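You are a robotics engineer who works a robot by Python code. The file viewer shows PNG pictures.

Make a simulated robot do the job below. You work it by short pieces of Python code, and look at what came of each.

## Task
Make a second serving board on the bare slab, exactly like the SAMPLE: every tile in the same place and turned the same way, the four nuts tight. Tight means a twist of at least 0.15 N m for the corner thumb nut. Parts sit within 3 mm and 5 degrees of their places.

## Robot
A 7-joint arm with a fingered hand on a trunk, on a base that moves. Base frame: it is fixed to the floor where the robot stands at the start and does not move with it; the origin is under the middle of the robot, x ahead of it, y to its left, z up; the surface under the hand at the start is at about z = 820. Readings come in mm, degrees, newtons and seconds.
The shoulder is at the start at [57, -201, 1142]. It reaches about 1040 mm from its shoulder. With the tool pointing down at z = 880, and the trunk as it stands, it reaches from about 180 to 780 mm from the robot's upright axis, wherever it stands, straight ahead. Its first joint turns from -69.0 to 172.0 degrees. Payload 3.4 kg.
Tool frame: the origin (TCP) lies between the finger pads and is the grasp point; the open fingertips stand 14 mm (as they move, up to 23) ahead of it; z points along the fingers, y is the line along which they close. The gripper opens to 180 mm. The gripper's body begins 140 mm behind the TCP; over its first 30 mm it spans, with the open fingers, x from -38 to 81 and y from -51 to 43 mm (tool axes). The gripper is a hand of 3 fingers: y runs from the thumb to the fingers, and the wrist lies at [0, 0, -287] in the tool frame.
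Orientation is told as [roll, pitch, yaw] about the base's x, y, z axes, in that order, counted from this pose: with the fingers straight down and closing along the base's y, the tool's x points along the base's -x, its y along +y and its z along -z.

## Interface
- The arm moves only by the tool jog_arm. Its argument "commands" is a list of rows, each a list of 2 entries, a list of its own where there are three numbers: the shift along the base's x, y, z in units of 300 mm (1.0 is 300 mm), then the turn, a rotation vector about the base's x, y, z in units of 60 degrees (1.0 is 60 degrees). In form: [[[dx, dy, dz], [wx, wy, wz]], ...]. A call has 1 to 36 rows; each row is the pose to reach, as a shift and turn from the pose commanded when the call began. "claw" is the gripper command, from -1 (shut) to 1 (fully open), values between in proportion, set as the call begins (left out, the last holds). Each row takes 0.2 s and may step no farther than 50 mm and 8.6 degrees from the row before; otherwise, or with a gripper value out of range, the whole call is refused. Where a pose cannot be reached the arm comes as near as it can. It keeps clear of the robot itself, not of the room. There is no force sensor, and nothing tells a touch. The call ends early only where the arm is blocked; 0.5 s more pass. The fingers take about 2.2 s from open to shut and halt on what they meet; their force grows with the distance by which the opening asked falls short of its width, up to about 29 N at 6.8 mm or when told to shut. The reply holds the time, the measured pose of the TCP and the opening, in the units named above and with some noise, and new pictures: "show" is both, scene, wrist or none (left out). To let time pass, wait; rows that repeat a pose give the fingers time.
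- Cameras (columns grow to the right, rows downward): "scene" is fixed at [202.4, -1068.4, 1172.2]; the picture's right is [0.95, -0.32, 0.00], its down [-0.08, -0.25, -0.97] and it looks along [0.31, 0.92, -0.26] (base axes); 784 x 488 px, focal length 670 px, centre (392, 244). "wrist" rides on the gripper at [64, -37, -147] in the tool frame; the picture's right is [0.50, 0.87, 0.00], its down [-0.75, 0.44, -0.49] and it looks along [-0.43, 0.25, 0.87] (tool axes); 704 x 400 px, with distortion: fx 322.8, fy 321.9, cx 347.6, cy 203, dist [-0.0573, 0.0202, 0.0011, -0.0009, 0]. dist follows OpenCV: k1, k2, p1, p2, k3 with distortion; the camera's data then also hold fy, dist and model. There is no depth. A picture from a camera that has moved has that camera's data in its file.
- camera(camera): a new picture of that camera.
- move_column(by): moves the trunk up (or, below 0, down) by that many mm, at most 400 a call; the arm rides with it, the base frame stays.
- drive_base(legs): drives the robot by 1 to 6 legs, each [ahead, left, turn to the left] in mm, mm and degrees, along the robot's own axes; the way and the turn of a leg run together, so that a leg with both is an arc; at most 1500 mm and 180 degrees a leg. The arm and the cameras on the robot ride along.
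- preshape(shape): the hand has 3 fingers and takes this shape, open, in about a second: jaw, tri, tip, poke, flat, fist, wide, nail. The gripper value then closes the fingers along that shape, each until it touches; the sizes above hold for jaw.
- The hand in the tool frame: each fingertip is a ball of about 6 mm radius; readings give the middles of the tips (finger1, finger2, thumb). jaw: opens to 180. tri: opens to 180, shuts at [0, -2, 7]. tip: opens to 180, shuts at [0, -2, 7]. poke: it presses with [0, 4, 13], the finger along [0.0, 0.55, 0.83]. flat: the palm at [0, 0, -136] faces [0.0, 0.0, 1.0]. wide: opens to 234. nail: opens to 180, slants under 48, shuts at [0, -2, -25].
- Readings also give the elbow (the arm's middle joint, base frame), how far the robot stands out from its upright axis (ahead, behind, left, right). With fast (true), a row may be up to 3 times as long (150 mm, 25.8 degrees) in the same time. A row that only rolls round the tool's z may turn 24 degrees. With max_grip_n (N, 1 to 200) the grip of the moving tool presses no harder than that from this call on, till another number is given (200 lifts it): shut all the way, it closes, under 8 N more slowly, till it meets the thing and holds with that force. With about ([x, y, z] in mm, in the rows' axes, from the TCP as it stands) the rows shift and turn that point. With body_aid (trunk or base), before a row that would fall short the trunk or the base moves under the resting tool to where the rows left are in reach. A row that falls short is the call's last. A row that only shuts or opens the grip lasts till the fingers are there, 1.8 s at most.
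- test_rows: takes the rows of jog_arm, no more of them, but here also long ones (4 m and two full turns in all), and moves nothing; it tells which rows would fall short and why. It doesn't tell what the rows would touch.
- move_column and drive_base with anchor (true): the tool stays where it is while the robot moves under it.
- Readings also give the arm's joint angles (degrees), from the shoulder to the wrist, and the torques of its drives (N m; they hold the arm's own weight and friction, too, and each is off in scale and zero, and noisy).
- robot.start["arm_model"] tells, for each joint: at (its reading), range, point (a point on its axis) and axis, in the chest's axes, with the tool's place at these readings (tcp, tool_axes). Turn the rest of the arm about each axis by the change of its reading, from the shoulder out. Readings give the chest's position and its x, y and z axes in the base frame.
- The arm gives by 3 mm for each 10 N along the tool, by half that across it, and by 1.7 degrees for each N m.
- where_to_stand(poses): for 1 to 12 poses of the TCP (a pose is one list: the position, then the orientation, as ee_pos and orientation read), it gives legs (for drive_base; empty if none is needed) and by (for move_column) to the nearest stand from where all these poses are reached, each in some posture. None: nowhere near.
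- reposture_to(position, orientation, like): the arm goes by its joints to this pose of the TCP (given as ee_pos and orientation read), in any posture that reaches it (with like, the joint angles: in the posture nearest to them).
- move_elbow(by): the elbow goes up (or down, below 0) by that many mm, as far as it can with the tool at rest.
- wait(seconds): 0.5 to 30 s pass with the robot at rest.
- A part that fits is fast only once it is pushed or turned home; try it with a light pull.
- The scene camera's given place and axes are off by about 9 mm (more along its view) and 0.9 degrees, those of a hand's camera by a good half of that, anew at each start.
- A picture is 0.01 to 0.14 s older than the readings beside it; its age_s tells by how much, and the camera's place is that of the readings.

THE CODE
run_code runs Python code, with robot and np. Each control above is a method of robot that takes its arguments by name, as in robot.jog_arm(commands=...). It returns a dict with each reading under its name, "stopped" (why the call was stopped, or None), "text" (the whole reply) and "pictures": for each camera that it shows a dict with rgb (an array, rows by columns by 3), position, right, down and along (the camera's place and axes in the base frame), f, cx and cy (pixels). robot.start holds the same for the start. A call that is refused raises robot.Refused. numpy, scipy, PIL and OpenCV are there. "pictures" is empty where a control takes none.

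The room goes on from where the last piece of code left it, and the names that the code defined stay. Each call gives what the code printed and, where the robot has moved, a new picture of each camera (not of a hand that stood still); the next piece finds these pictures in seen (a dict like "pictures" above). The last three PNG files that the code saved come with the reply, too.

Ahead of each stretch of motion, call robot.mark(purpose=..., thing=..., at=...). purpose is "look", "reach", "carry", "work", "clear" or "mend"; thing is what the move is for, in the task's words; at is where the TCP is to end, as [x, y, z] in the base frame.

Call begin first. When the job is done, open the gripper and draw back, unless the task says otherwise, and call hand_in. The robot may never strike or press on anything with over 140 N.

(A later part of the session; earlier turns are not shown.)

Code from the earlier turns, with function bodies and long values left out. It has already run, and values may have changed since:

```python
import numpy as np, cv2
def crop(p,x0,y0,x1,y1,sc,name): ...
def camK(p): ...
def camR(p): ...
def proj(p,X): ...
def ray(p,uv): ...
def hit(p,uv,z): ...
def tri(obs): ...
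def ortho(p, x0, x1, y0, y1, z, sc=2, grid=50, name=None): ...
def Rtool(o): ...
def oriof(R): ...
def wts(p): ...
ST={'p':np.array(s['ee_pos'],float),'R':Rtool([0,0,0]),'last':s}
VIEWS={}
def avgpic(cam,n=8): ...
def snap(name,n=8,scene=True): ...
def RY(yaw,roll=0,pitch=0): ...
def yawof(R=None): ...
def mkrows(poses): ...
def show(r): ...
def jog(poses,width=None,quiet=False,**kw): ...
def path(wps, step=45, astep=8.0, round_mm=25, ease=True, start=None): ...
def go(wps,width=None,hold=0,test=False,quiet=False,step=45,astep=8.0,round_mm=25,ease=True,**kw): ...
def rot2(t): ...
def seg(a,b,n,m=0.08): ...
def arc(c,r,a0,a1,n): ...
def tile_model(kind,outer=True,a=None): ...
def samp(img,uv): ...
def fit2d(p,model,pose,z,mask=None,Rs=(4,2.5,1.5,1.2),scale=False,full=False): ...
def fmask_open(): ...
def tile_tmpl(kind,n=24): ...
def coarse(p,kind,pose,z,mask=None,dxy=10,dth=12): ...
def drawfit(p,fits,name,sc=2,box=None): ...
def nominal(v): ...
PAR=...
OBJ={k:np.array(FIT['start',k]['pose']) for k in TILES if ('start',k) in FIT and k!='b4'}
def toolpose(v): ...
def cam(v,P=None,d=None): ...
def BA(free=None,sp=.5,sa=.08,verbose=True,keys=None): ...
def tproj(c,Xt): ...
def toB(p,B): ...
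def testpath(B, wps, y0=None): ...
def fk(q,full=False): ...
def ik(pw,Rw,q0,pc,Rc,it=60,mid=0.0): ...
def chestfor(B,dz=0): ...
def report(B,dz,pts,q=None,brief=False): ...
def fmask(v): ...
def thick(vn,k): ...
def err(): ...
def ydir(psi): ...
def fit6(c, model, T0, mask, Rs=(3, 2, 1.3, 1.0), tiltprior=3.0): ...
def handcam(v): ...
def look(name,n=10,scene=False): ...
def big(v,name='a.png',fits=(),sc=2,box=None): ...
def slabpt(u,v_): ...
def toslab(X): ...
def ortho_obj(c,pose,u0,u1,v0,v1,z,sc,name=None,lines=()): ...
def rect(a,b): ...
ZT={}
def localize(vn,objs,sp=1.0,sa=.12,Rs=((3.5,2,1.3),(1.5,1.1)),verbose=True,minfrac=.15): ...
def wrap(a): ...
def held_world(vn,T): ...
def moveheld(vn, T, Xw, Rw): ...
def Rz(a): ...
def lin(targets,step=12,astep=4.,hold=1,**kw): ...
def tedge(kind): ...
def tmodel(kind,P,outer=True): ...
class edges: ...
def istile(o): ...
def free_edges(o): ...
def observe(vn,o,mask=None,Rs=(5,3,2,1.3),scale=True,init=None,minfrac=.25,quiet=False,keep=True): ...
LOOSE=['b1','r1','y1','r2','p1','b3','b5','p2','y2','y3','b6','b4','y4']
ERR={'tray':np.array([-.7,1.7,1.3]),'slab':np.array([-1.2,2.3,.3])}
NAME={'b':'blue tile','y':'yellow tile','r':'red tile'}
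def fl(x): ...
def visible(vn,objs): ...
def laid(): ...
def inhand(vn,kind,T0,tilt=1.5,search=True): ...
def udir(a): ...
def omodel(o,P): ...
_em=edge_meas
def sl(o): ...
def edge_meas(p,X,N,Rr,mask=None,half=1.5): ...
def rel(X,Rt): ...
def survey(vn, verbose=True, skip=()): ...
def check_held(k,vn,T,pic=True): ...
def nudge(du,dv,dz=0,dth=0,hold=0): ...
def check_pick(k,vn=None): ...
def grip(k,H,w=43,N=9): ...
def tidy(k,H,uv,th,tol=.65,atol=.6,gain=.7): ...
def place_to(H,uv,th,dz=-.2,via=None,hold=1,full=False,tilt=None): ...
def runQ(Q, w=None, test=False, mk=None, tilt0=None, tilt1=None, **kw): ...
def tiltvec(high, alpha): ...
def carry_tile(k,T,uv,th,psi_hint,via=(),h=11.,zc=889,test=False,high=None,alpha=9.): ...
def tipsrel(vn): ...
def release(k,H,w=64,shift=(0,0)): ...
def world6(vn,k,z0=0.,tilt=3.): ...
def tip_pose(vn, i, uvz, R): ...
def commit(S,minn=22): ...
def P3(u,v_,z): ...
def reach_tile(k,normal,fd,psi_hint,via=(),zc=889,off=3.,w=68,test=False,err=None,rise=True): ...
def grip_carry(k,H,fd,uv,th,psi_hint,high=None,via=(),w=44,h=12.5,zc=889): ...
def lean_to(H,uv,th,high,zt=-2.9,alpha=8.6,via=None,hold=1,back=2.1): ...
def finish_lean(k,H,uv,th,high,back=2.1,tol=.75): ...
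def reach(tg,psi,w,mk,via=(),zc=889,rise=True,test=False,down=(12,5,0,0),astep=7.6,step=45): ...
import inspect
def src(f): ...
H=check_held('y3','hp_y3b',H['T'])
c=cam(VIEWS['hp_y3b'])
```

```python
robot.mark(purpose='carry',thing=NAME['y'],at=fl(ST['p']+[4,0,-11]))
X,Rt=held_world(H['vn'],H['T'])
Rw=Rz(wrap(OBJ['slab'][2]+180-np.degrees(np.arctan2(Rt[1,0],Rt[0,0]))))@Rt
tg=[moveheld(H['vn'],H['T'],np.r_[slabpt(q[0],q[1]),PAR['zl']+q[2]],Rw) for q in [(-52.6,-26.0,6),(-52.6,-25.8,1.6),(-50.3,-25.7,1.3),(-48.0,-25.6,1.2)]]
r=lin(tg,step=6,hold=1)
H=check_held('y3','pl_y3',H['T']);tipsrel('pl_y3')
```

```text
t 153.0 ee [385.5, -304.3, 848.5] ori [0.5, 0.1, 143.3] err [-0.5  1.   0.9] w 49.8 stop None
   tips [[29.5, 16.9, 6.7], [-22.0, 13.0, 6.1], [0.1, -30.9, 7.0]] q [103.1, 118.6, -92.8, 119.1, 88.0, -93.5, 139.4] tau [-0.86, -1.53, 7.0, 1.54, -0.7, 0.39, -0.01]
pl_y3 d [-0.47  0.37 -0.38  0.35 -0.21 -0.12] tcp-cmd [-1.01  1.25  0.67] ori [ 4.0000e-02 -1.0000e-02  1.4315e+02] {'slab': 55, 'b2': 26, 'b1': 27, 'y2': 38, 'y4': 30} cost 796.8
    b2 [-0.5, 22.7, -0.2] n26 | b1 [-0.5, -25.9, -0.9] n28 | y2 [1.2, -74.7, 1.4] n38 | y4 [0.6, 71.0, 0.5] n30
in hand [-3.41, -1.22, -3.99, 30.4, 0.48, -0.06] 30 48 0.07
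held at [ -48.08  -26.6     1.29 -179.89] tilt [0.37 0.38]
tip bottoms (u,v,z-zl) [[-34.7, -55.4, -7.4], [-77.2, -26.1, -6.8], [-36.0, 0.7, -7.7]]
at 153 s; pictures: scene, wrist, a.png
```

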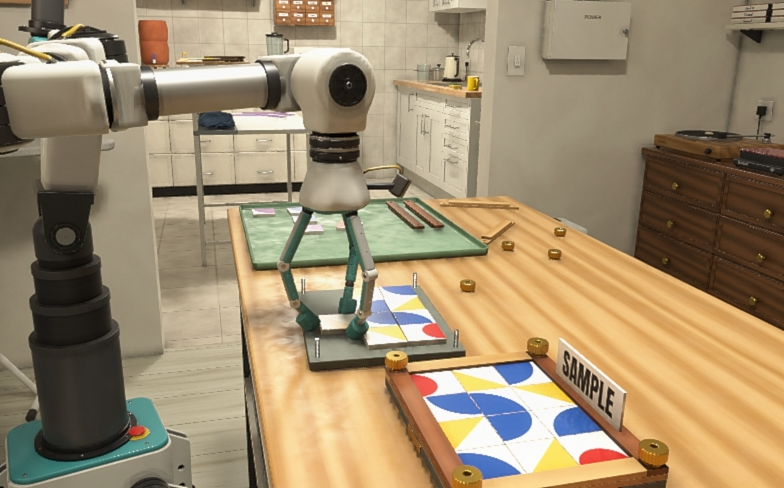

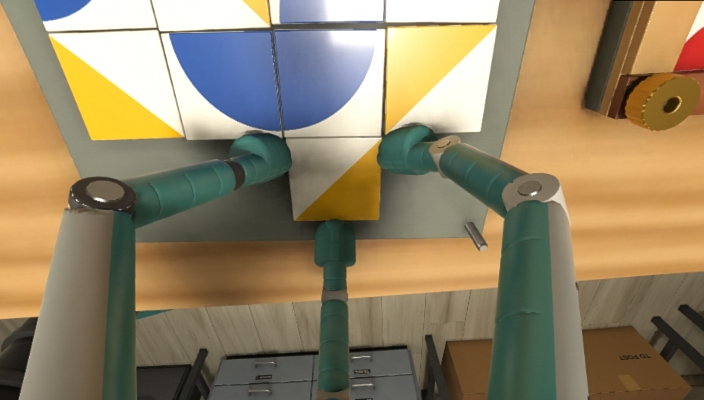

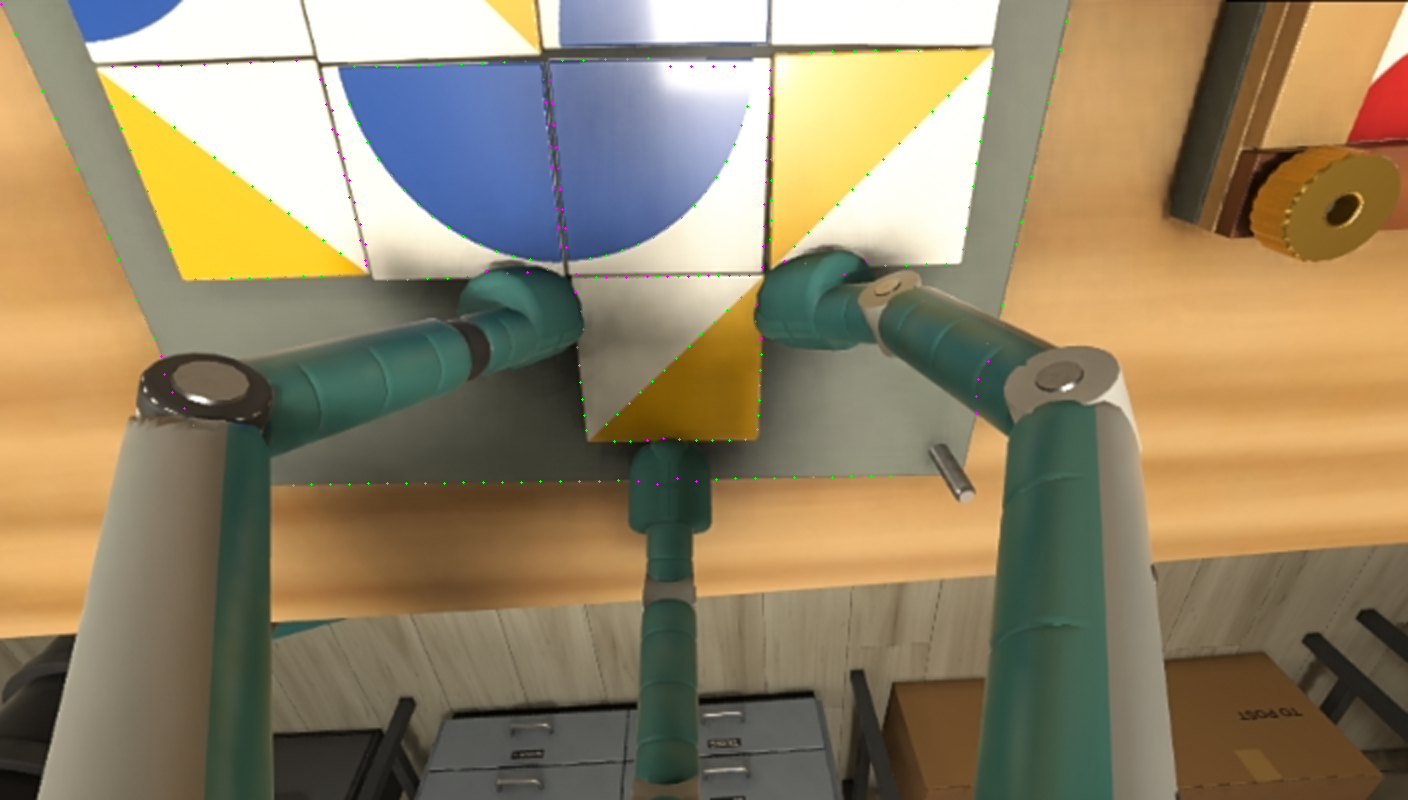

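```python
commit(H['S'])
nudge(-0.3,2.3,-0.3,hold=1)
H=check_held('y3','pl_y3b',H['T'],pic=False)
if abs(H['rel'][1]+24.4)<1.2:
    S=release('y3',H,w=61);commit(S)
```

```text
t 153.5 ee [386.5, -301.0, 848.9] ori [0.3, 0.1, 143.4] err [0.5 1.9 1.6] w 49.5 stop None
   tips [[29.5, 16.9, 6.7], [-22.0, 13.0, 6.1], [0.1, -30.9, 7.0]] q [103.0, 118.5, -92.9, 119.3, 88.0, -93.3, 139.7] tau [-0.69, -1.5, 6.71, 1.57, -0.49, 0.41, 0.02]
pl_y3b d [-0.15 -0.92 -1.32  0.47 -0.28 -0.22] tcp-cmd [0.16 0.57 0.1 ] ori [-1.5000e-01  1.0000e-02  1.4306e+02] {'slab': 56, 'b2': 26, 'b1': 23, 'y2': 40, 'y4': 30} cost 241.0
    b2 [-0.6, 22.8, -0.5] n26 | b1 [0.6, -26.1, -0.8] n23 | y2 [0.9, -74.9, 1.4] n40 | y4 [0.6, 71.1, 0.1] n30
in hand [-3.43, -1.12, -3.97, 30.28, 0.13, -0.02] 30 48 0.09
held at [-47.15 -24.94   0.45 179.91] tilt [-0.01 -0.03]
t 155.1 ee [386.6, -300.7, 848.9] ori [0.3, 0.1, 143.4] err [0.6 2.2 1.6] w 61.3 stop None
   tips [[32.3, 18.0, 7.0], [-31.7, 17.3, 7.4], [0.2, -37.5, 6.8]] q [103.0, 118.5, -92.9, 119.3, 88.0, -93.3, 139.7] tau [-0.3, -1.07, 7.25, 2.28, -0.64, 0.25, 0.07]
rl_y3 d [-0.11 -1.06 -1.51  0.63 -0.17 -0.2 ] tcp-cmd [ 0.32  0.73 -0.08] ori [ -0.22  -0.18 143.09] {'slab': 57, 'b2': 22, 'b1': 14, 'y2': 38, 'y4': 30} cost 266.9
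    b2 [-0.5, 22.9, -0.8] n22 | y2 [0.9, -75.0, 1.4] n38 | y4 [0.6, 71.3, -0.3] n30 | y3 [-46.6, -24.7, -0.5] n39
at 155 s; pictures: scene, wrist, b.png
```

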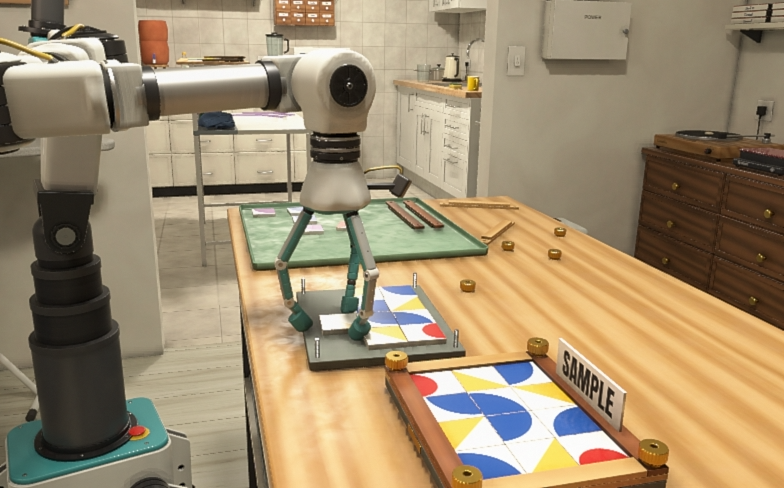

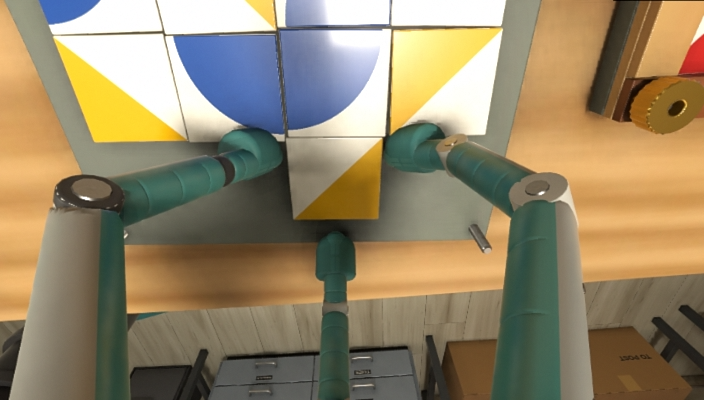

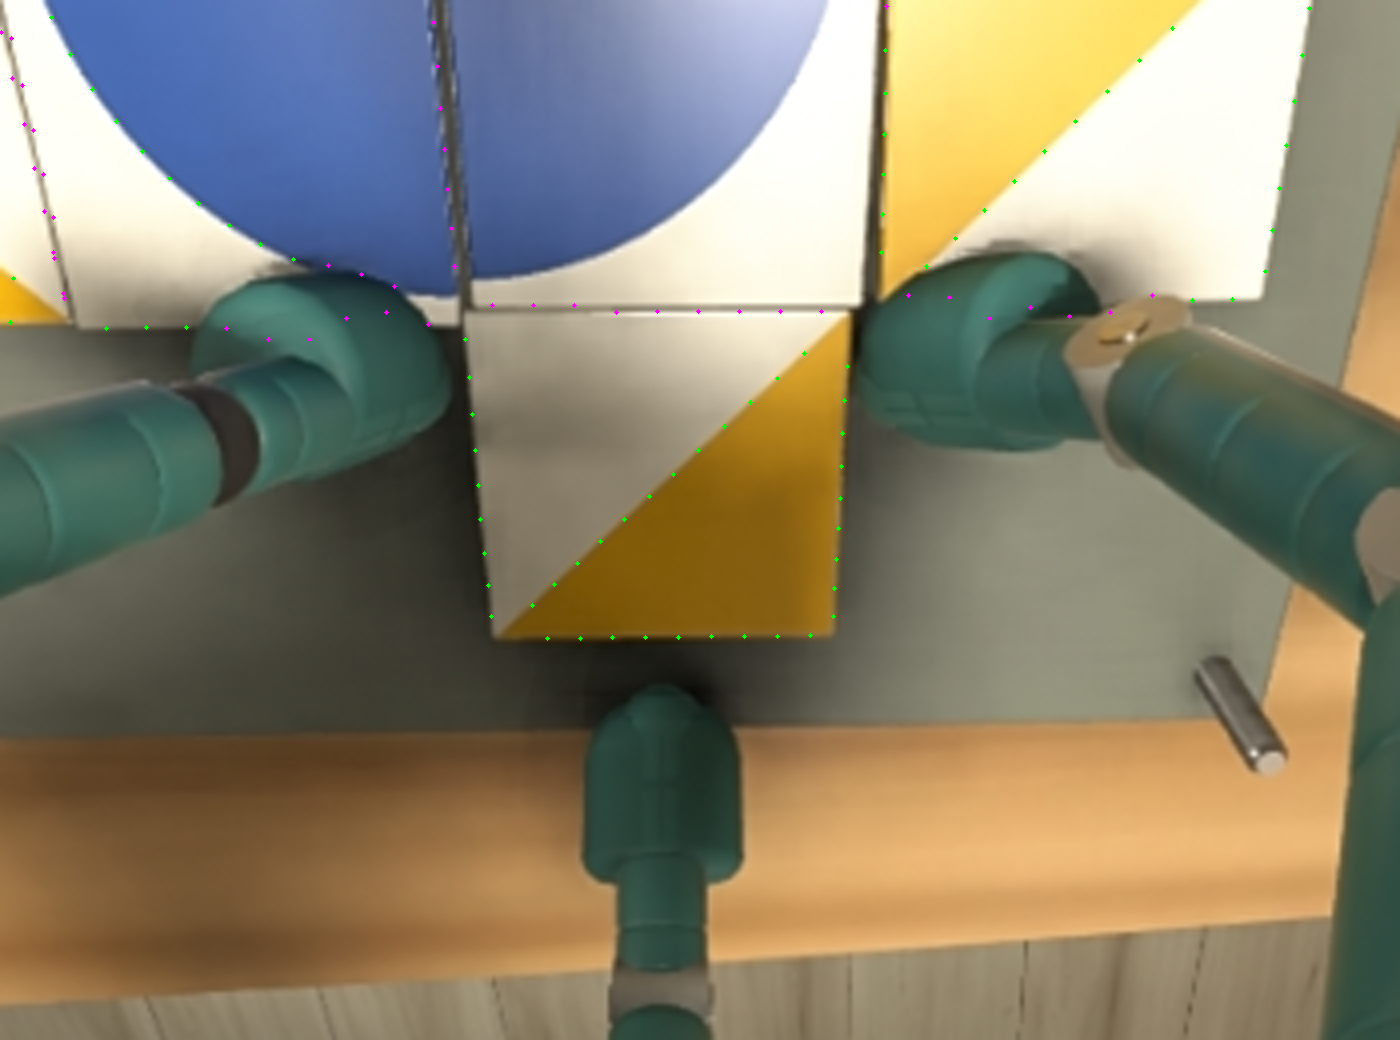

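```python
def setsl(k,u,v,dth=None):
    OBJ[k][:2]=slabpt(u,v)
    if dth is not None:
        a=OBJ[k][2]-OBJ['slab'][2];OBJ[k][2]=OBJ['slab'][2]+round(a/90)*90+dth
setsl('y4',.7,71.1,.5);setsl('y2',1.4,-74.6,1.5);setsl('b2',-.3,22.9,-.1);setsl('b1',.5,-26,-.5)
for vn in ['hp_y3b','pl_y3','pl_y3b','rl_y3']:
    VIEWS[vn]['d']=np.zeros(6)
    localize(vn,['slab','y4','y2'])
    for k in ['y4','b2','b1','y2']+(['y3'] if vn=='rl_y3' else []):
        f=observe(vn,k,Rs=(3,2,1.2),scale=False,quiet=True,keep=False,minfrac=.2)
        if f: print('   ',k,np.r_[toslab(f['pose']),wrap(f['pose'][2]-OBJ['slab'][2]+45)%90-45].round(1),f['n'])
c=cam(VIEWS['rl_y3'])
L=[((-72.75,-97),(-72.75,97)),((-24.25,-97),(-24.25,97)),((24.25,-97),(24.25,97))]+[((-72.75,v),(72.75,v)) for v in (-97,-48.5,0,48.5,97)]
ortho_obj(c,OBJ['slab'],-100,40,-120,120,843,5,'b.png',L);
```

```text
hp_y3b d [ 0.8   0.16 -1.    0.1   0.02 -0.04] tcp-cmd [-0.84  2.37  0.67] ori [2.5000e-01 2.0000e-02 1.4319e+02] {'slab': 56, 'y4': 30, 'y2': 41} cost 23.4
    y4 [ 0.7 71.1  0.4] 30
    b2 [-0.3 23.  -0.2] 31
    b1 [ -3.  -26.5   0.7] 13
    y2 [  1.4 -74.5   1.4] 42
pl_y3 d [-0.24  0.57 -0.16  0.2  -0.1  -0.08] tcp-cmd [-0.77  1.45  0.89] ori [ 2.4000e-01 -1.0000e-02  1.4319e+02] {'slab': 55, 'y4': 30, 'y2': 40} cost 25.5
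    y4 [ 0.7 71.1  0.4] 30
    b2 [-0.4 22.9 -0.2] 26
    b1 [ -0.2 -25.8  -0.1] 14
    y2 [  1.4 -74.5   1.4] 40
pl_y3b d [ 0.33 -0.64 -0.92  0.21 -0.06 -0.08] tcp-cmd [0.65 0.85 0.5 ] ori [ 1.800e-01 -1.000e-02  1.432e+02] {'slab': 56, 'y4': 30, 'y2': 40} cost 46.4
    y4 [ 0.8 71.3  0. ] 30
    b2 [-0.3 23.2 -0.5] 26
    b1 [  0.8 -25.6  -0.5] 14
    y2 [  1.4 -74.6   1.4] 40
rl_y3 d [ 0.33 -0.63 -1.06  0.28 -0.01 -0.1 ] tcp-cmd [0.76 1.17 0.37] ori [ 1.6000e-01 -1.1000e-01  1.4319e+02] {'slab': 58, 'y4': 30, 'y2': 38} cost 94.3
    y4 [ 0.8 71.5 -0.4] 30
    b2 [-0.2 23.4 -0.7] 22
    b1 [  1.2 -25.7  -0.7] 14
    y2 [  1.4 -74.6   1.4] 38
    y3 [-46.5 -24.2  -0.4] 39
at 155 s; pictures: b.png
```

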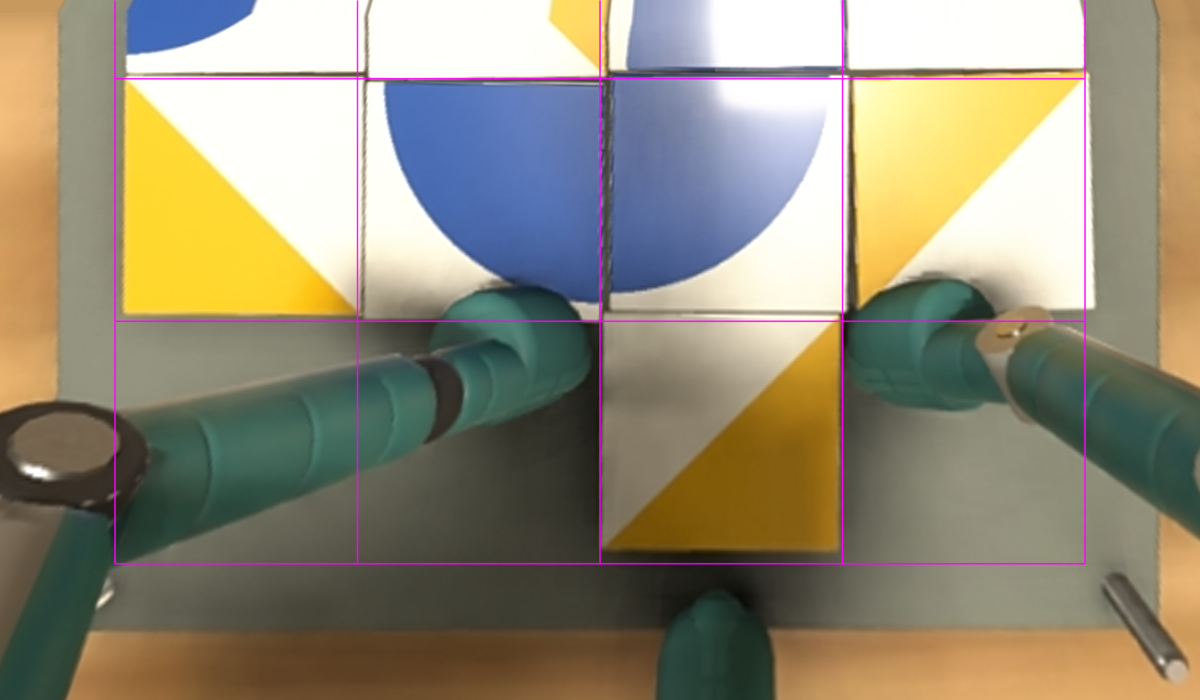

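```python
setsl('y4',.8,71.5,-.4);setsl('b2',-.2,23.4,-.7);setsl('b1',1.2,-25.7,-.7);setsl('y3',-46.5,-24.2,-.4)
def liftoff(d=(0,0),h=26):
    dd=np.r_[rot2(OBJ['slab'][2])@d,0];p=ST['p'].copy();R=ST['R']
    return jog([(p+dd*.6+[0,0,2.5],R),(p+dd+[0,0,7],R),(p+dd+[0,0,15],R),(p+dd+[0,0,h],R)],quiet=True)
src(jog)
print(OBJ['y3'],sl('y3'))
_p,_R,_y=ST['p'].copy(),ST['R'].copy(),ST['yaw']
reach_tile('b3',OBJ['b3'][2]-90,-30,-65,via=[(440,-200),(497,20),(492,170)],test=True)
```

```text
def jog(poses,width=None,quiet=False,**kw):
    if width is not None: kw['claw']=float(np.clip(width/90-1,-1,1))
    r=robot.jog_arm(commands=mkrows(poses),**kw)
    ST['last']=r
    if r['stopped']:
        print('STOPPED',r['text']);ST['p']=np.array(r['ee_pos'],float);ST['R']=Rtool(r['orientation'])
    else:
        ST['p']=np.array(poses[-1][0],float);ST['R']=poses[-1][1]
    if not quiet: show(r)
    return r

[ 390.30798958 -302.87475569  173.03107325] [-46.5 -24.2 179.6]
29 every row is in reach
at 155 s; pictures: scene, wrist
```

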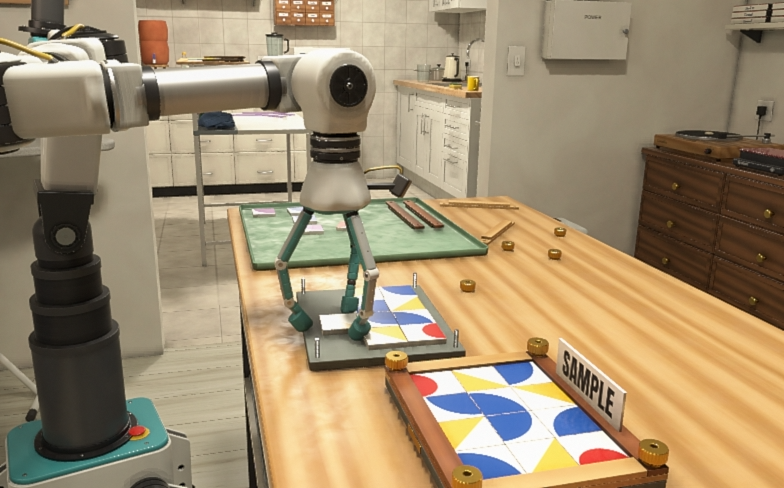

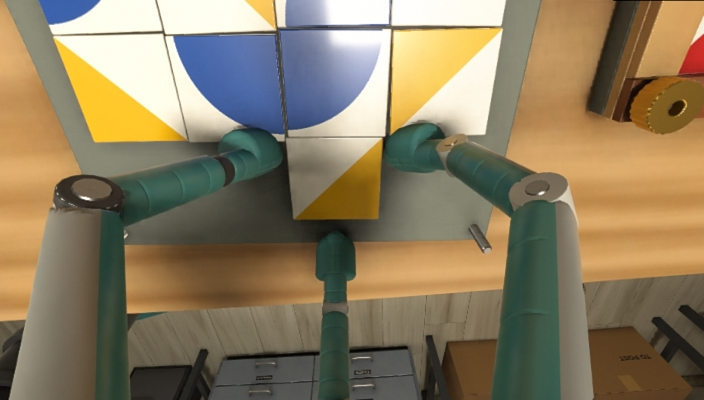

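```python
liftoff((-1.5,0),30)
r=reach_tile('b3',OBJ['b3'][2]-90,-30,-65,via=[(440,-200),(497,20),(492,170)],rise=False)
H=check_pick('b3');big(VIEWS['pk_b3'],fits=[H])
```

```text
t 162.5 ee [459.6, 282.2, 837.5] ori [0.2, 0.1, -65.3] err [1.4 2.4 0.8] w 68.7 stop None
   tips [[35.1, 19.7, 6.6], [-35.2, 20.6, 7.5], [-1.0, -40.2, 6.6]] q [98.3, 45.4, -93.4, 135.2, 88.2, -87.7, 77.4] tau [16.18, 1.93, 5.0, 0.52, -0.38, 0.13, -0.12]
pk_b3 d [-1.05  0.99  0.97 -0.03  0.12  0.04] tcp-cmd [0.17 3.36 1.96] ori [  0.1    0.08 -65.25] {'r2': 29, 'p1': 41, 'b3': 41, 'b4': 25} cost 24.3
in hand [2.49, -2.57, -4.66, 59.62, -0.03, -0.08] 41 50 0.06
at 163 s; pictures: scene, wrist, a.png
```

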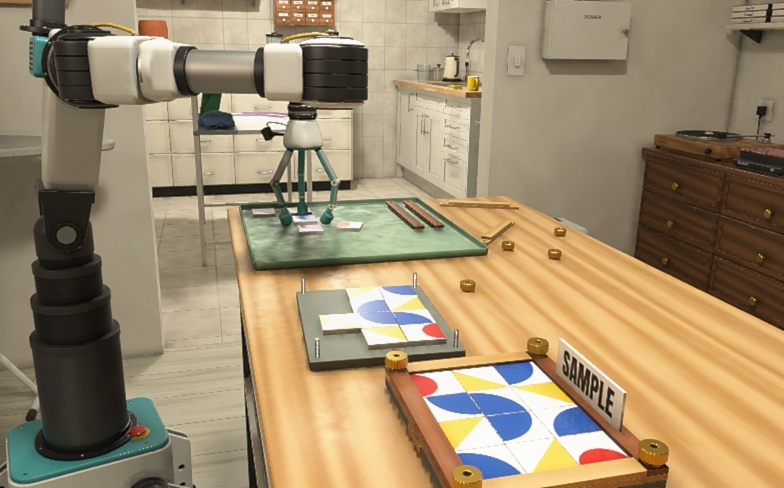

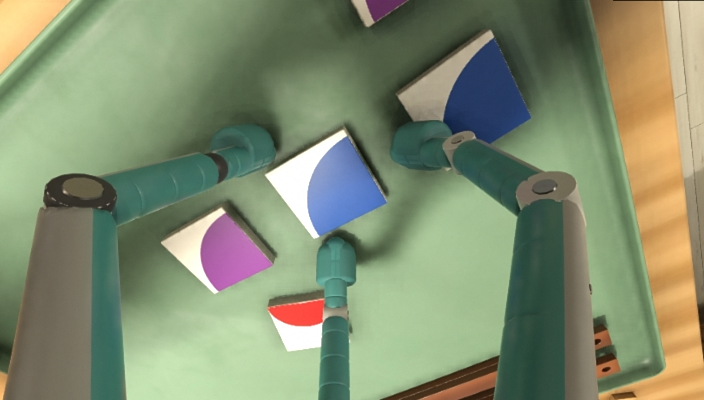

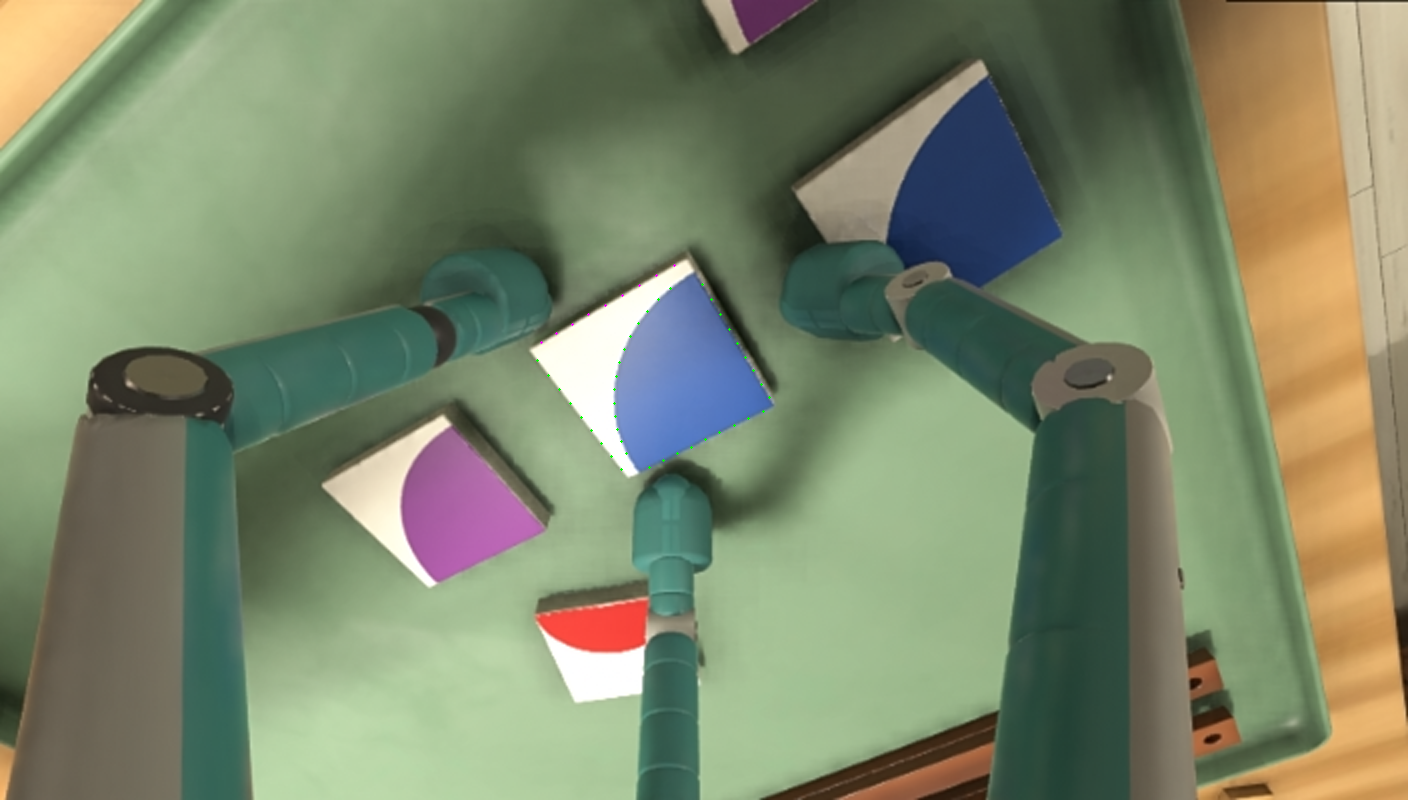

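```python
uv=(-49.0,24.6)
H=grip_carry('b3',H,-30,(uv[0]-0.5,uv[1]+2.1),90,23,high=-90,via=[(492,170),(497,20),(440,-170)])
```

```text
t 163.8 ee [459.2, 281.8, 837.2] ori [0.2, -0.2, -65.3] err [1.  2.  0.5] w 51.7 stop None
   tips [[22.8, 12.8, 5.9], [-27.1, 16.9, 7.4], [-0.3, -30.8, 6.8]] q [98.4, 45.2, -93.5, 135.3, 88.2, -87.9, 77.6] tau [17.51, 0.24, 5.28, 1.63, -0.27, 0.44, -0.06]
in hand [1.78, -0.6, -4.4, 61.87, -0.0, 0.07] 33 50 0.06
pad depth [2.1 2.7 2.7]
t 168.6 ee [387.7, -252.7, 859.2] ori [-7.6, 4.9, 23.3] err [-3.9  1.7 -0.7] w 51.0 stop None
   tips [[21.9, 13.4, 6.2], [-28.3, 16.3, 7.9], [0.2, -32.6, 7.1]] q [100.6, 116.0, -92.5, 131.6, 81.7, -96.8, -86.3] tau [1.23, -0.69, 6.4, 1.14, -0.75, -0.05, 0.07]
hp_b3 d [-0.71  0.07  0.81  0.15 -0.02 -0.05] tcp-cmd [-4.91  1.78  0.08] ori [-7.45  4.74 23.34] {'slab': 57, 'b2': 22, 'b6': 32, 'b1': 10, 'y2': 36, 'y4': 17, 'y1': 28, 'b5': 8, 'r1': 31, 'y3': 26} cost 96.9
    b2 [-0.4, 23.5, -0.2] n22 | b6 [49.4, 71.5, 0.4] n32 | y2 [1.5, -74.6, 1.5] n36 | y4 [1.0, 71.8, -0.2] n17 | y1 [48.3, 23.0, 0.6] n28 | r1 [50.3, -72.9, 0.1] n31 | y3 [-46.2, -24.4, -0.4] n26
in hand [2.75, -1.5, -4.85, 60.35, -0.18, 0.77] 35 50 0.11
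held at [-52.76  24.67  12.15  90.61] tilt [2.   9.15]
tip bottoms (u,v,z-zl) [[-81.6, 24.9, 4.9], [-39.7, 52.1, -1.3], [-39.7, -3.7, 8.2]]
at 169 s; pictures: scene, wrist, a.png
```

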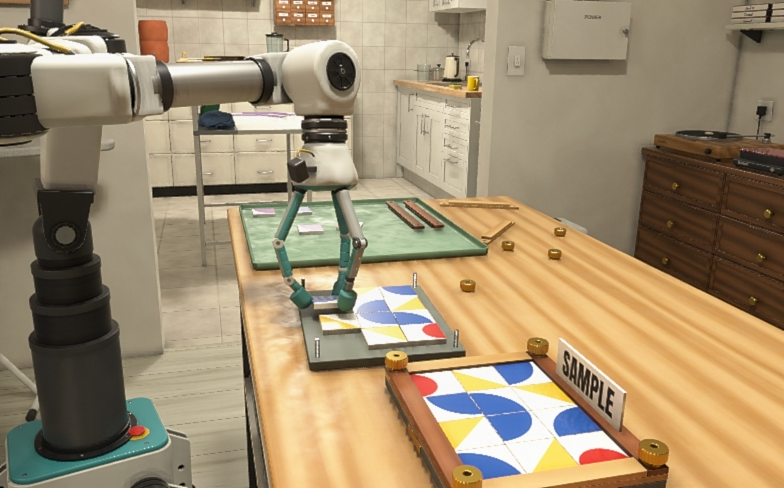

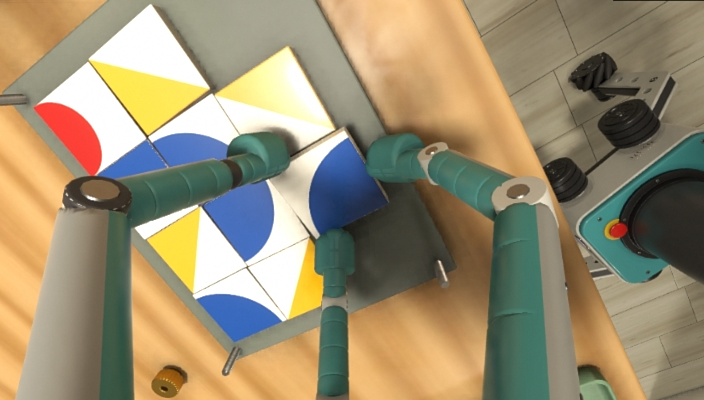

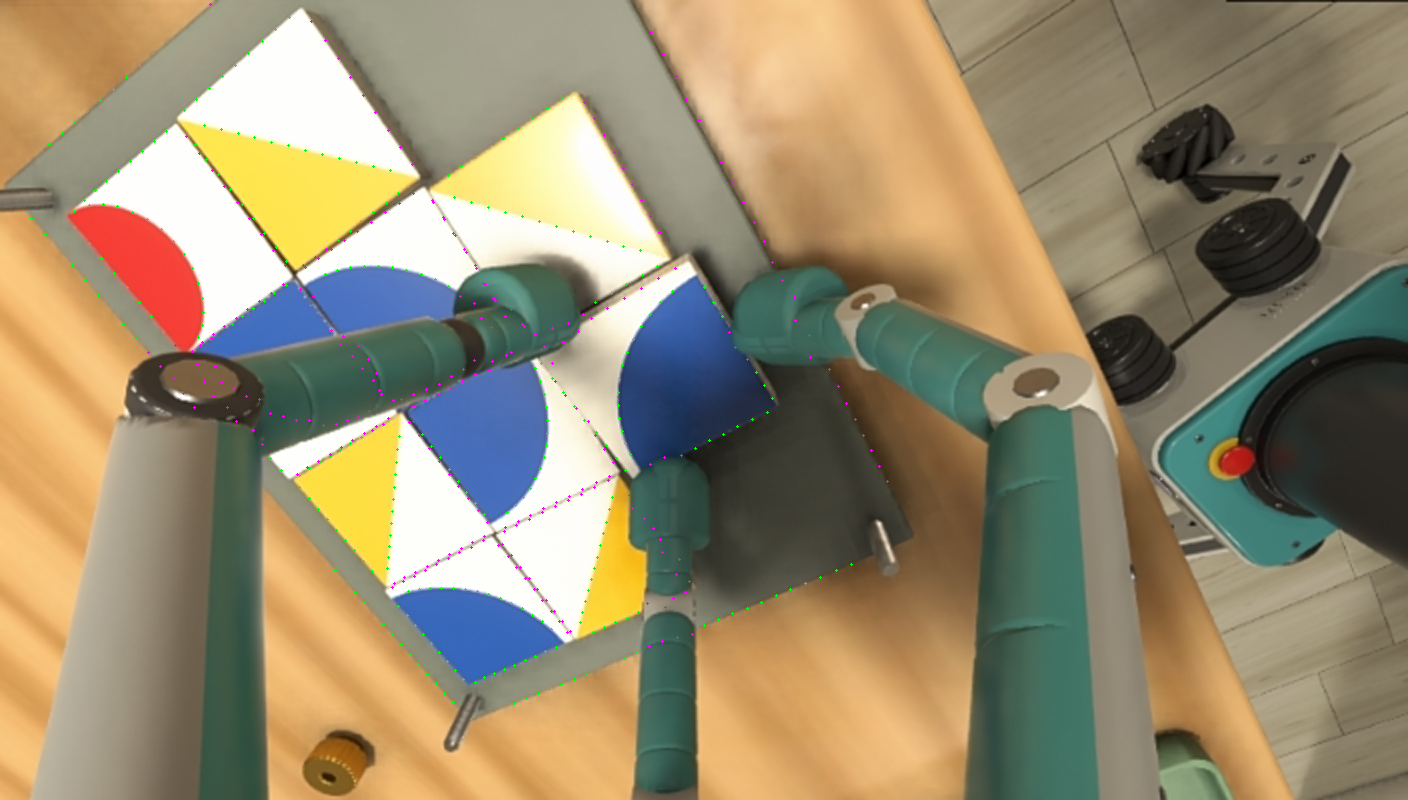

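```python
commit(H['S'])
uv=(-49.1,24.5)
r=lean_to(H,uv,90,-90,via=np.array([-1.2,0.6,3.5]))
H=check_held('b3','pl_b3',H['T']);tipsrel('pl_b3');e=finish_lean('b3',H,uv,90,-90)
```

```text
z0 5.3 tips [-2.8 -7.1  1.3] aim [-49.1  26.6]
t 169.5 ee [393.0, -250.4, 854.6] ori [-7.6, 3.5, 23.2] err [-2.4  2.5  1.6] w 51.0 stop None
   tips [[22.9, 12.9, 6.4], [-28.3, 16.3, 7.9], [0.2, -32.6, 7.1]] q [100.5, 116.1, -93.3, 131.4, 81.1, -94.7, -86.3] tau [0.42, -0.13, 6.22, 1.23, -0.92, 0.23, 0.11]
pl_b3 d [-0.33 -0.28 -0.13  0.15  0.02  0.07] tcp-cmd [-2.88  2.2   1.46] ori [-7.37  3.37 23.37] {'slab': 69, 'b2': 21, 'b6': 32, 'b1': 10, 'y2': 34, 'y4': 18, 'y1': 28, 'r1': 32, 'y3': 27} cost 252.1
    b2 [0.5, 23.4, 0.3] n21 | b6 [49.2, 71.5, 0.5] n32 | y2 [1.4, -74.5, 1.6] n34 | y4 [0.8, 71.8, -0.2] n18 | y1 [48.8, 23.0, -0.2] n28 | r1 [50.2, -72.8, 0.2] n32 | y3 [-46.5, -24.3, -0.4] n27
in hand [2.44, -1.4, -4.44, 60.6, -0.89, 0.91] 34 50 0.2
held at [-47.43  27.27   7.11  90.71] tilt [0.62 9.24]
tip bottoms (u,v,z-zl) [[-76.5, 26.6, -1.2], [-33.9, 54.8, -6.1], [-34.0, -1.1, 2.6]]
left [-1.67 -0.67 -0.71]
at 170 s; pictures: scene, wrist, a.png
```

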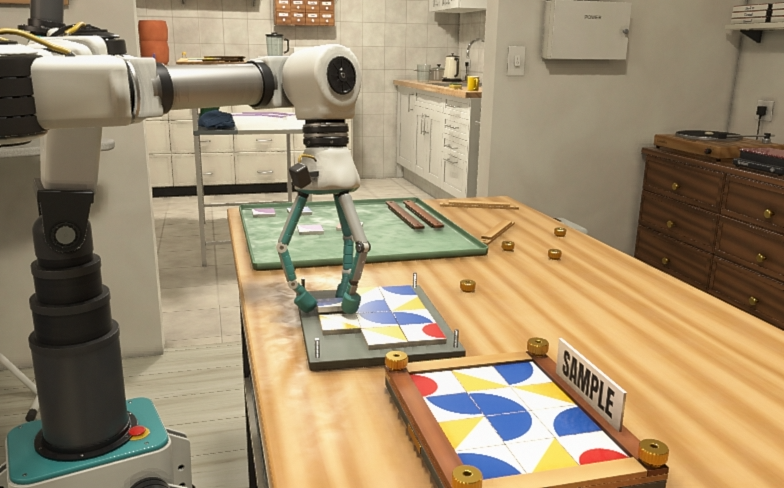

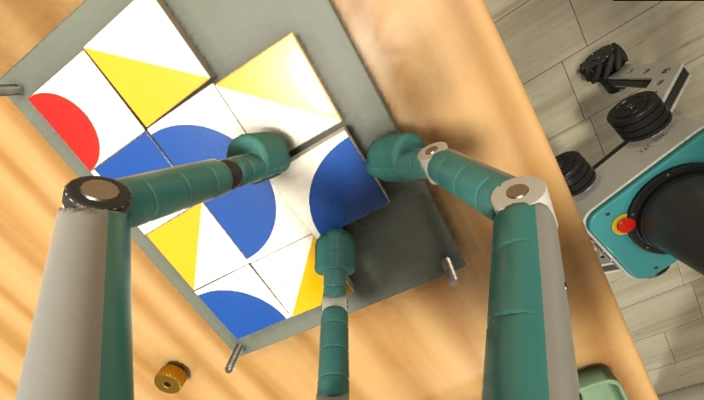

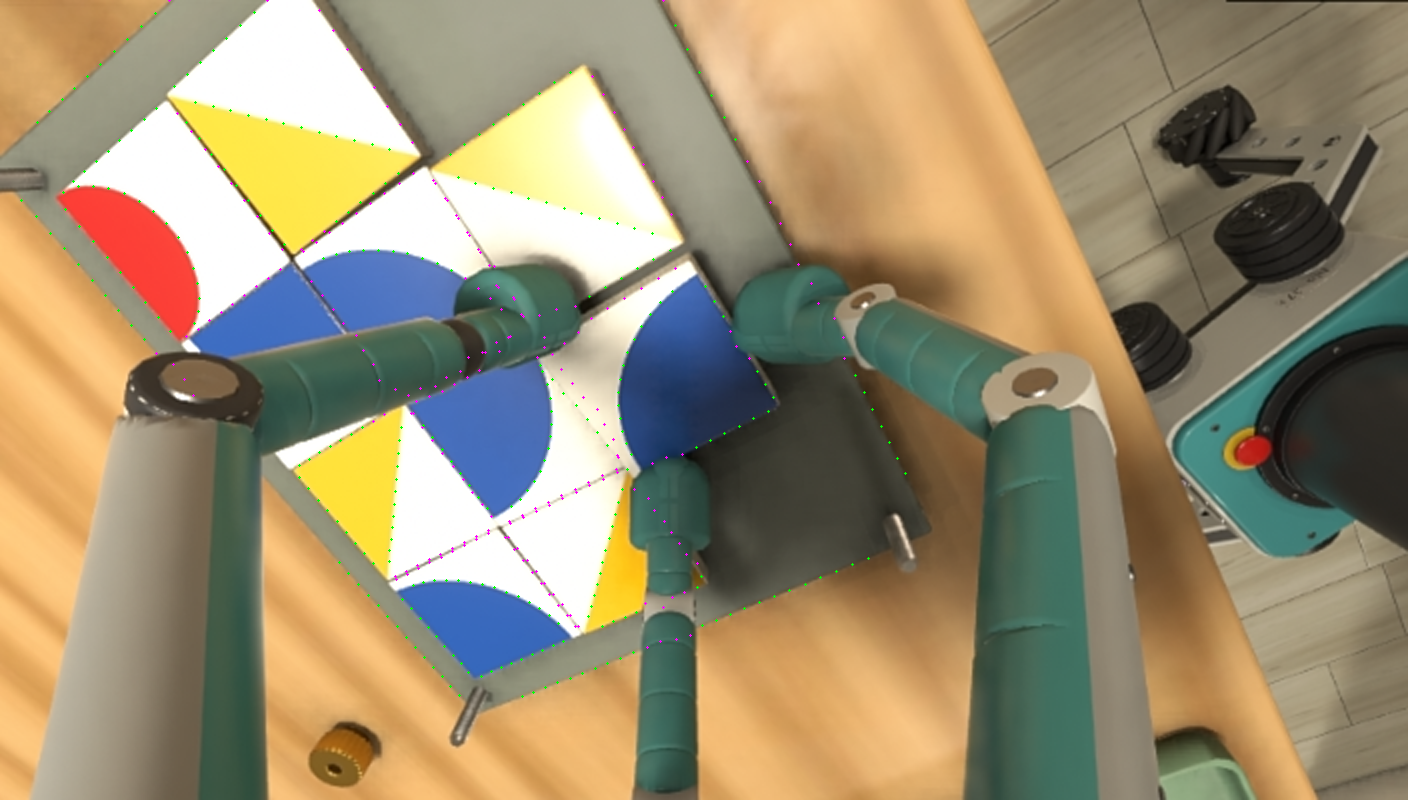

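```python
commit(H['S'],21)
nudge(-1.5,-0.6,-1.5,-.6,hold=1)
H=check_held('b3','pl_b3b',H['T'],pic=False);tipsrel('pl_b3b');e=finish_lean('b3',H,(-48.7,24.5),90,-90)
```

```text
t 170.2 ee [393.6, -250.4, 853.5] ori [-7.4, 3.5, 22.4] err [-0.2  2.9  2. ] w 51.0 stop None
   tips [[22.9, 12.9, 6.4], [-28.3, 16.3, 7.9], [0.2, -32.6, 7.1]] q [100.4, 116.1, -93.3, 131.4, 81.2, -94.7, -85.4] tau [0.45, 0.98, 5.95, 1.34, -0.77, 0.16, 0.0]
pl_b3b d [-1.56 -0.22 -0.22  0.12  0.01  0.19] tcp-cmd [-2.18  2.5   1.93] ori [-7.3   3.4  22.59] {'slab': 56, 'b2': 22, 'b6': 32, 'b1': 10, 'y2': 35, 'y4': 18, 'y1': 28, 'r1': 32, 'y3': 27} cost 66.3
    b2 [0.6, 23.4, 0.2] n22 | b6 [49.2, 71.5, 0.4] n32 | y2 [1.3, -74.6, 1.5] n35 | y4 [0.8, 71.8, -0.2] n18 | y1 [48.8, 23.0, -0.2] n28 | r1 [50.1, -72.8, 0.2] n32 | y3 [-46.5, -24.3, -0.4] n27
in hand [2.45, -1.45, -4.54, 60.6, -0.51, 1.59] 35 50 0.18
held at [-48.26  26.95   5.99  89.94] tilt [1.58 9.08]
tip bottoms (u,v,z-zl) [[-77.4, 26.7, -2.2], [-34.4, 54.4, -7.1], [-35.3, -1.6, 1.6]]
left [-0.44 -0.35  0.06]
at 170 s; pictures: scene, wrist
```

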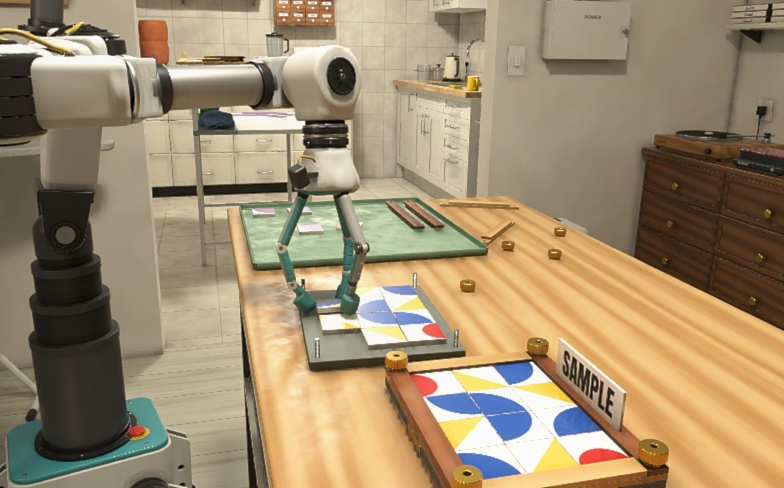

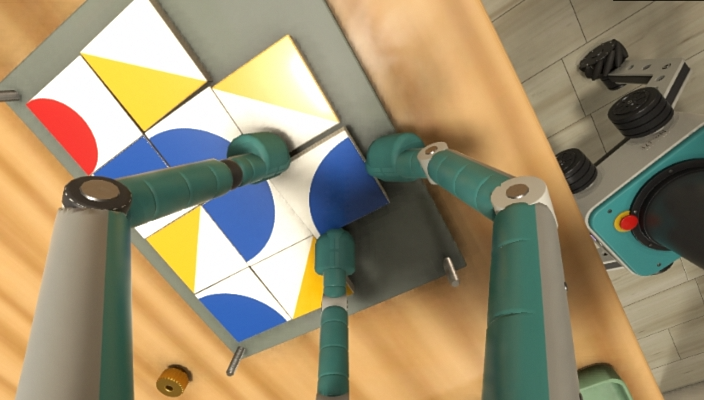

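```python
S=release('b3',H,w=62,shift=(0,-2.1));commit(S)
```

```text
t 171.6 ee [393.4, -250.4, 853.5] ori [-7.5, 3.5, 22.2] err [-0.4  2.9  2. ] w 62.0 stop None
   tips [[31.9, 18.3, 7.1], [-32.4, 18.3, 7.0], [0.2, -37.1, 6.9]] q [100.4, 116.1, -93.3, 131.4, 81.2, -94.7, -85.3] tau [0.78, 0.47, 6.47, 1.1, -0.76, 0.15, 0.04]
rl_b3 d [-1.76 -0.29 -0.39  0.16  0.04  0.05] tcp-cmd [-2.59  2.41  1.76] ori [-7.3   3.41 22.29] {'slab': 56, 'b2': 22, 'b6': 32, 'b1': 9, 'y2': 35, 'y4': 18, 'y1': 28, 'b5': 11, 'r1': 31, 'y3': 21} cost 76.5
    b2 [0.6, 23.4, 0.2] n22 | b6 [49.2, 71.5, 0.4] n32 | y2 [1.3, -74.6, 1.6] n35 | y4 [0.8, 71.7, -0.2] n18 | y1 [48.8, 23.0, -0.2] n28 | r1 [50.1, -72.9, 0.1] n31 | y3 [-46.4, -24.4, -0.4] n21 | b3 [-47.5, 25.8, 0.0] n31
at 172 s; pictures: scene, wrist, b.png
```

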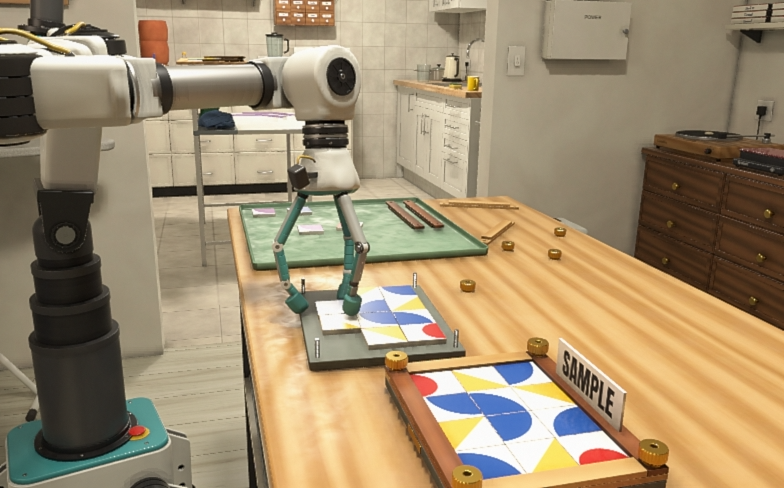

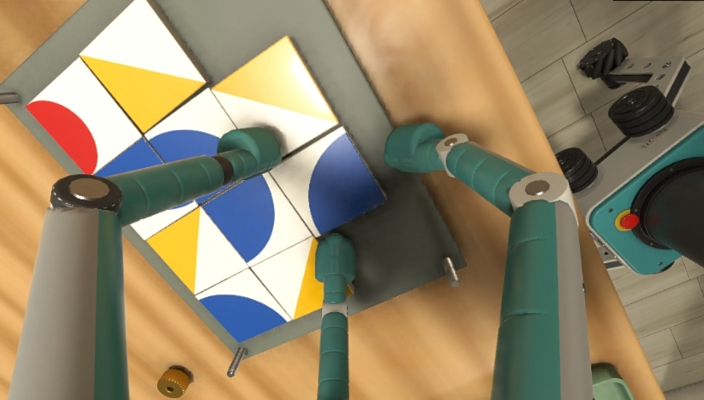

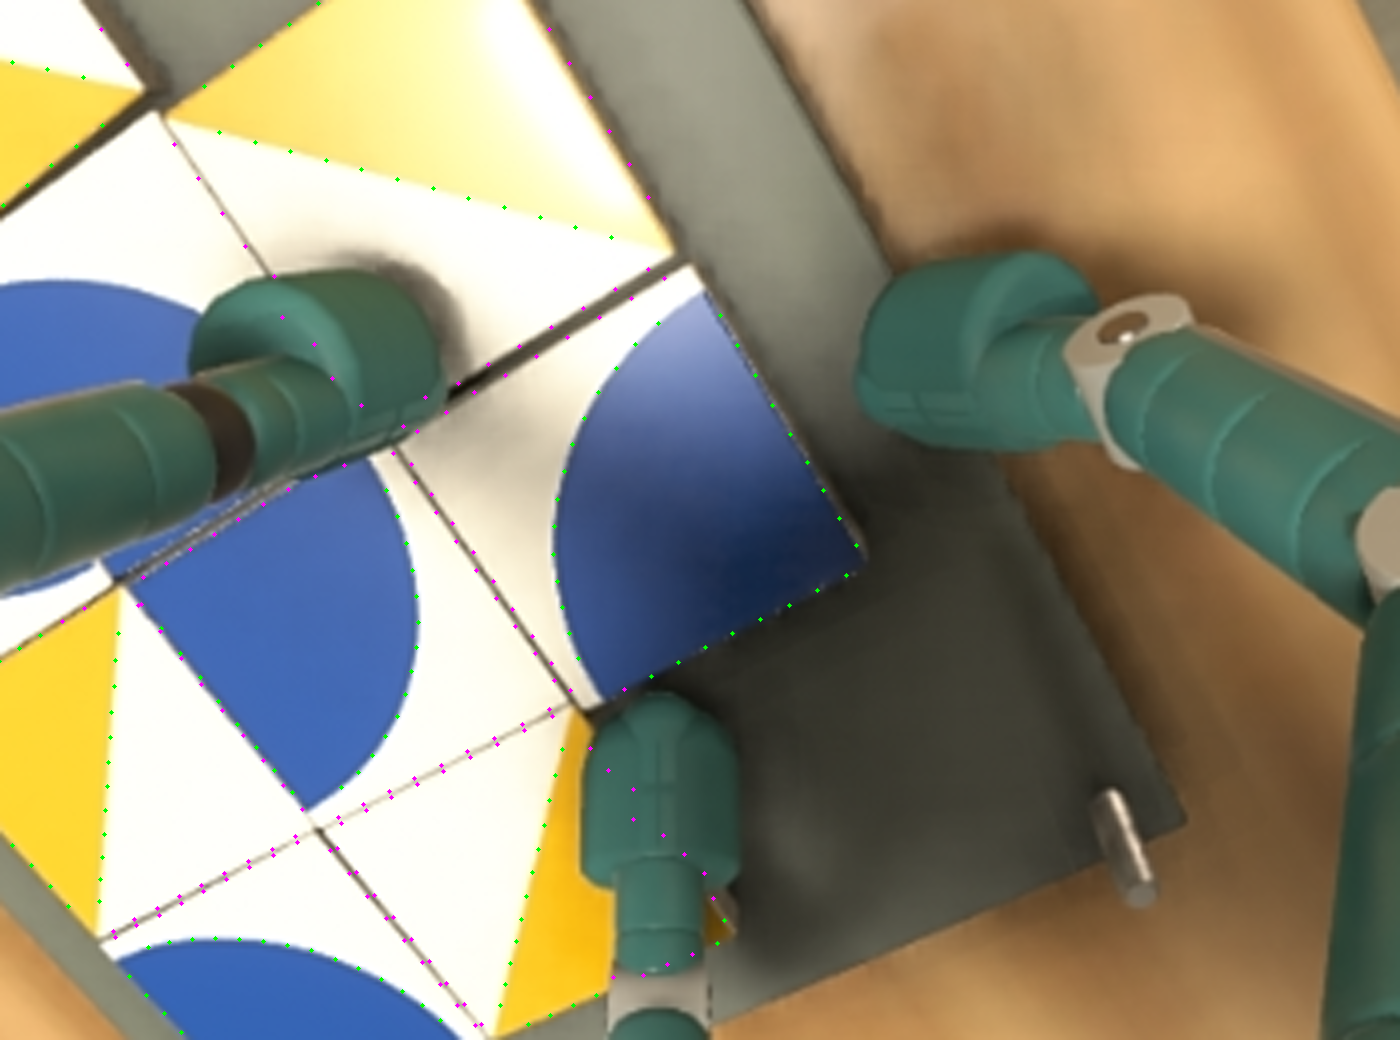

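```python
liftoff((-1.5,0.3),30)
r=reach_tile('b4',OBJ['b4'][2]+90,-30,121,via=[(445,-160),(497,20),(492,170)],rise=False)
H=check_pick('b4');big(VIEWS['pk_b4'],fits=[H])
```

```text
t 177.4 ee [460.7, 356.1, 838.8] ori [0.3, -0.1, 121.4] err [-0.9  2.1  2.1] w 68.6 stop None
   tips [[34.9, 19.8, 7.5], [-34.8, 19.4, 7.2], [0.0, -40.4, 6.8]] q [97.2, 33.6, -91.4, 127.9, 89.0, -89.0, -105.0] tau [19.46, 1.68, 6.52, 1.7, -0.8, 0.21, 0.05]
pk_b4 d [-0.52  0.57  0.47 -0.01  0.12  0.14] tcp-cmd [-1.68  2.49  2.51] ori [  0.35  -0.19 121.58] {'p1': 36, 'p2': 32, 'b4': 40} cost 130.5
in hand [2.03, -2.42, -5.51, -120.19, -0.46, 0.01] 40 50 0.06
at 177 s; pictures: scene, wrist, a.png
```

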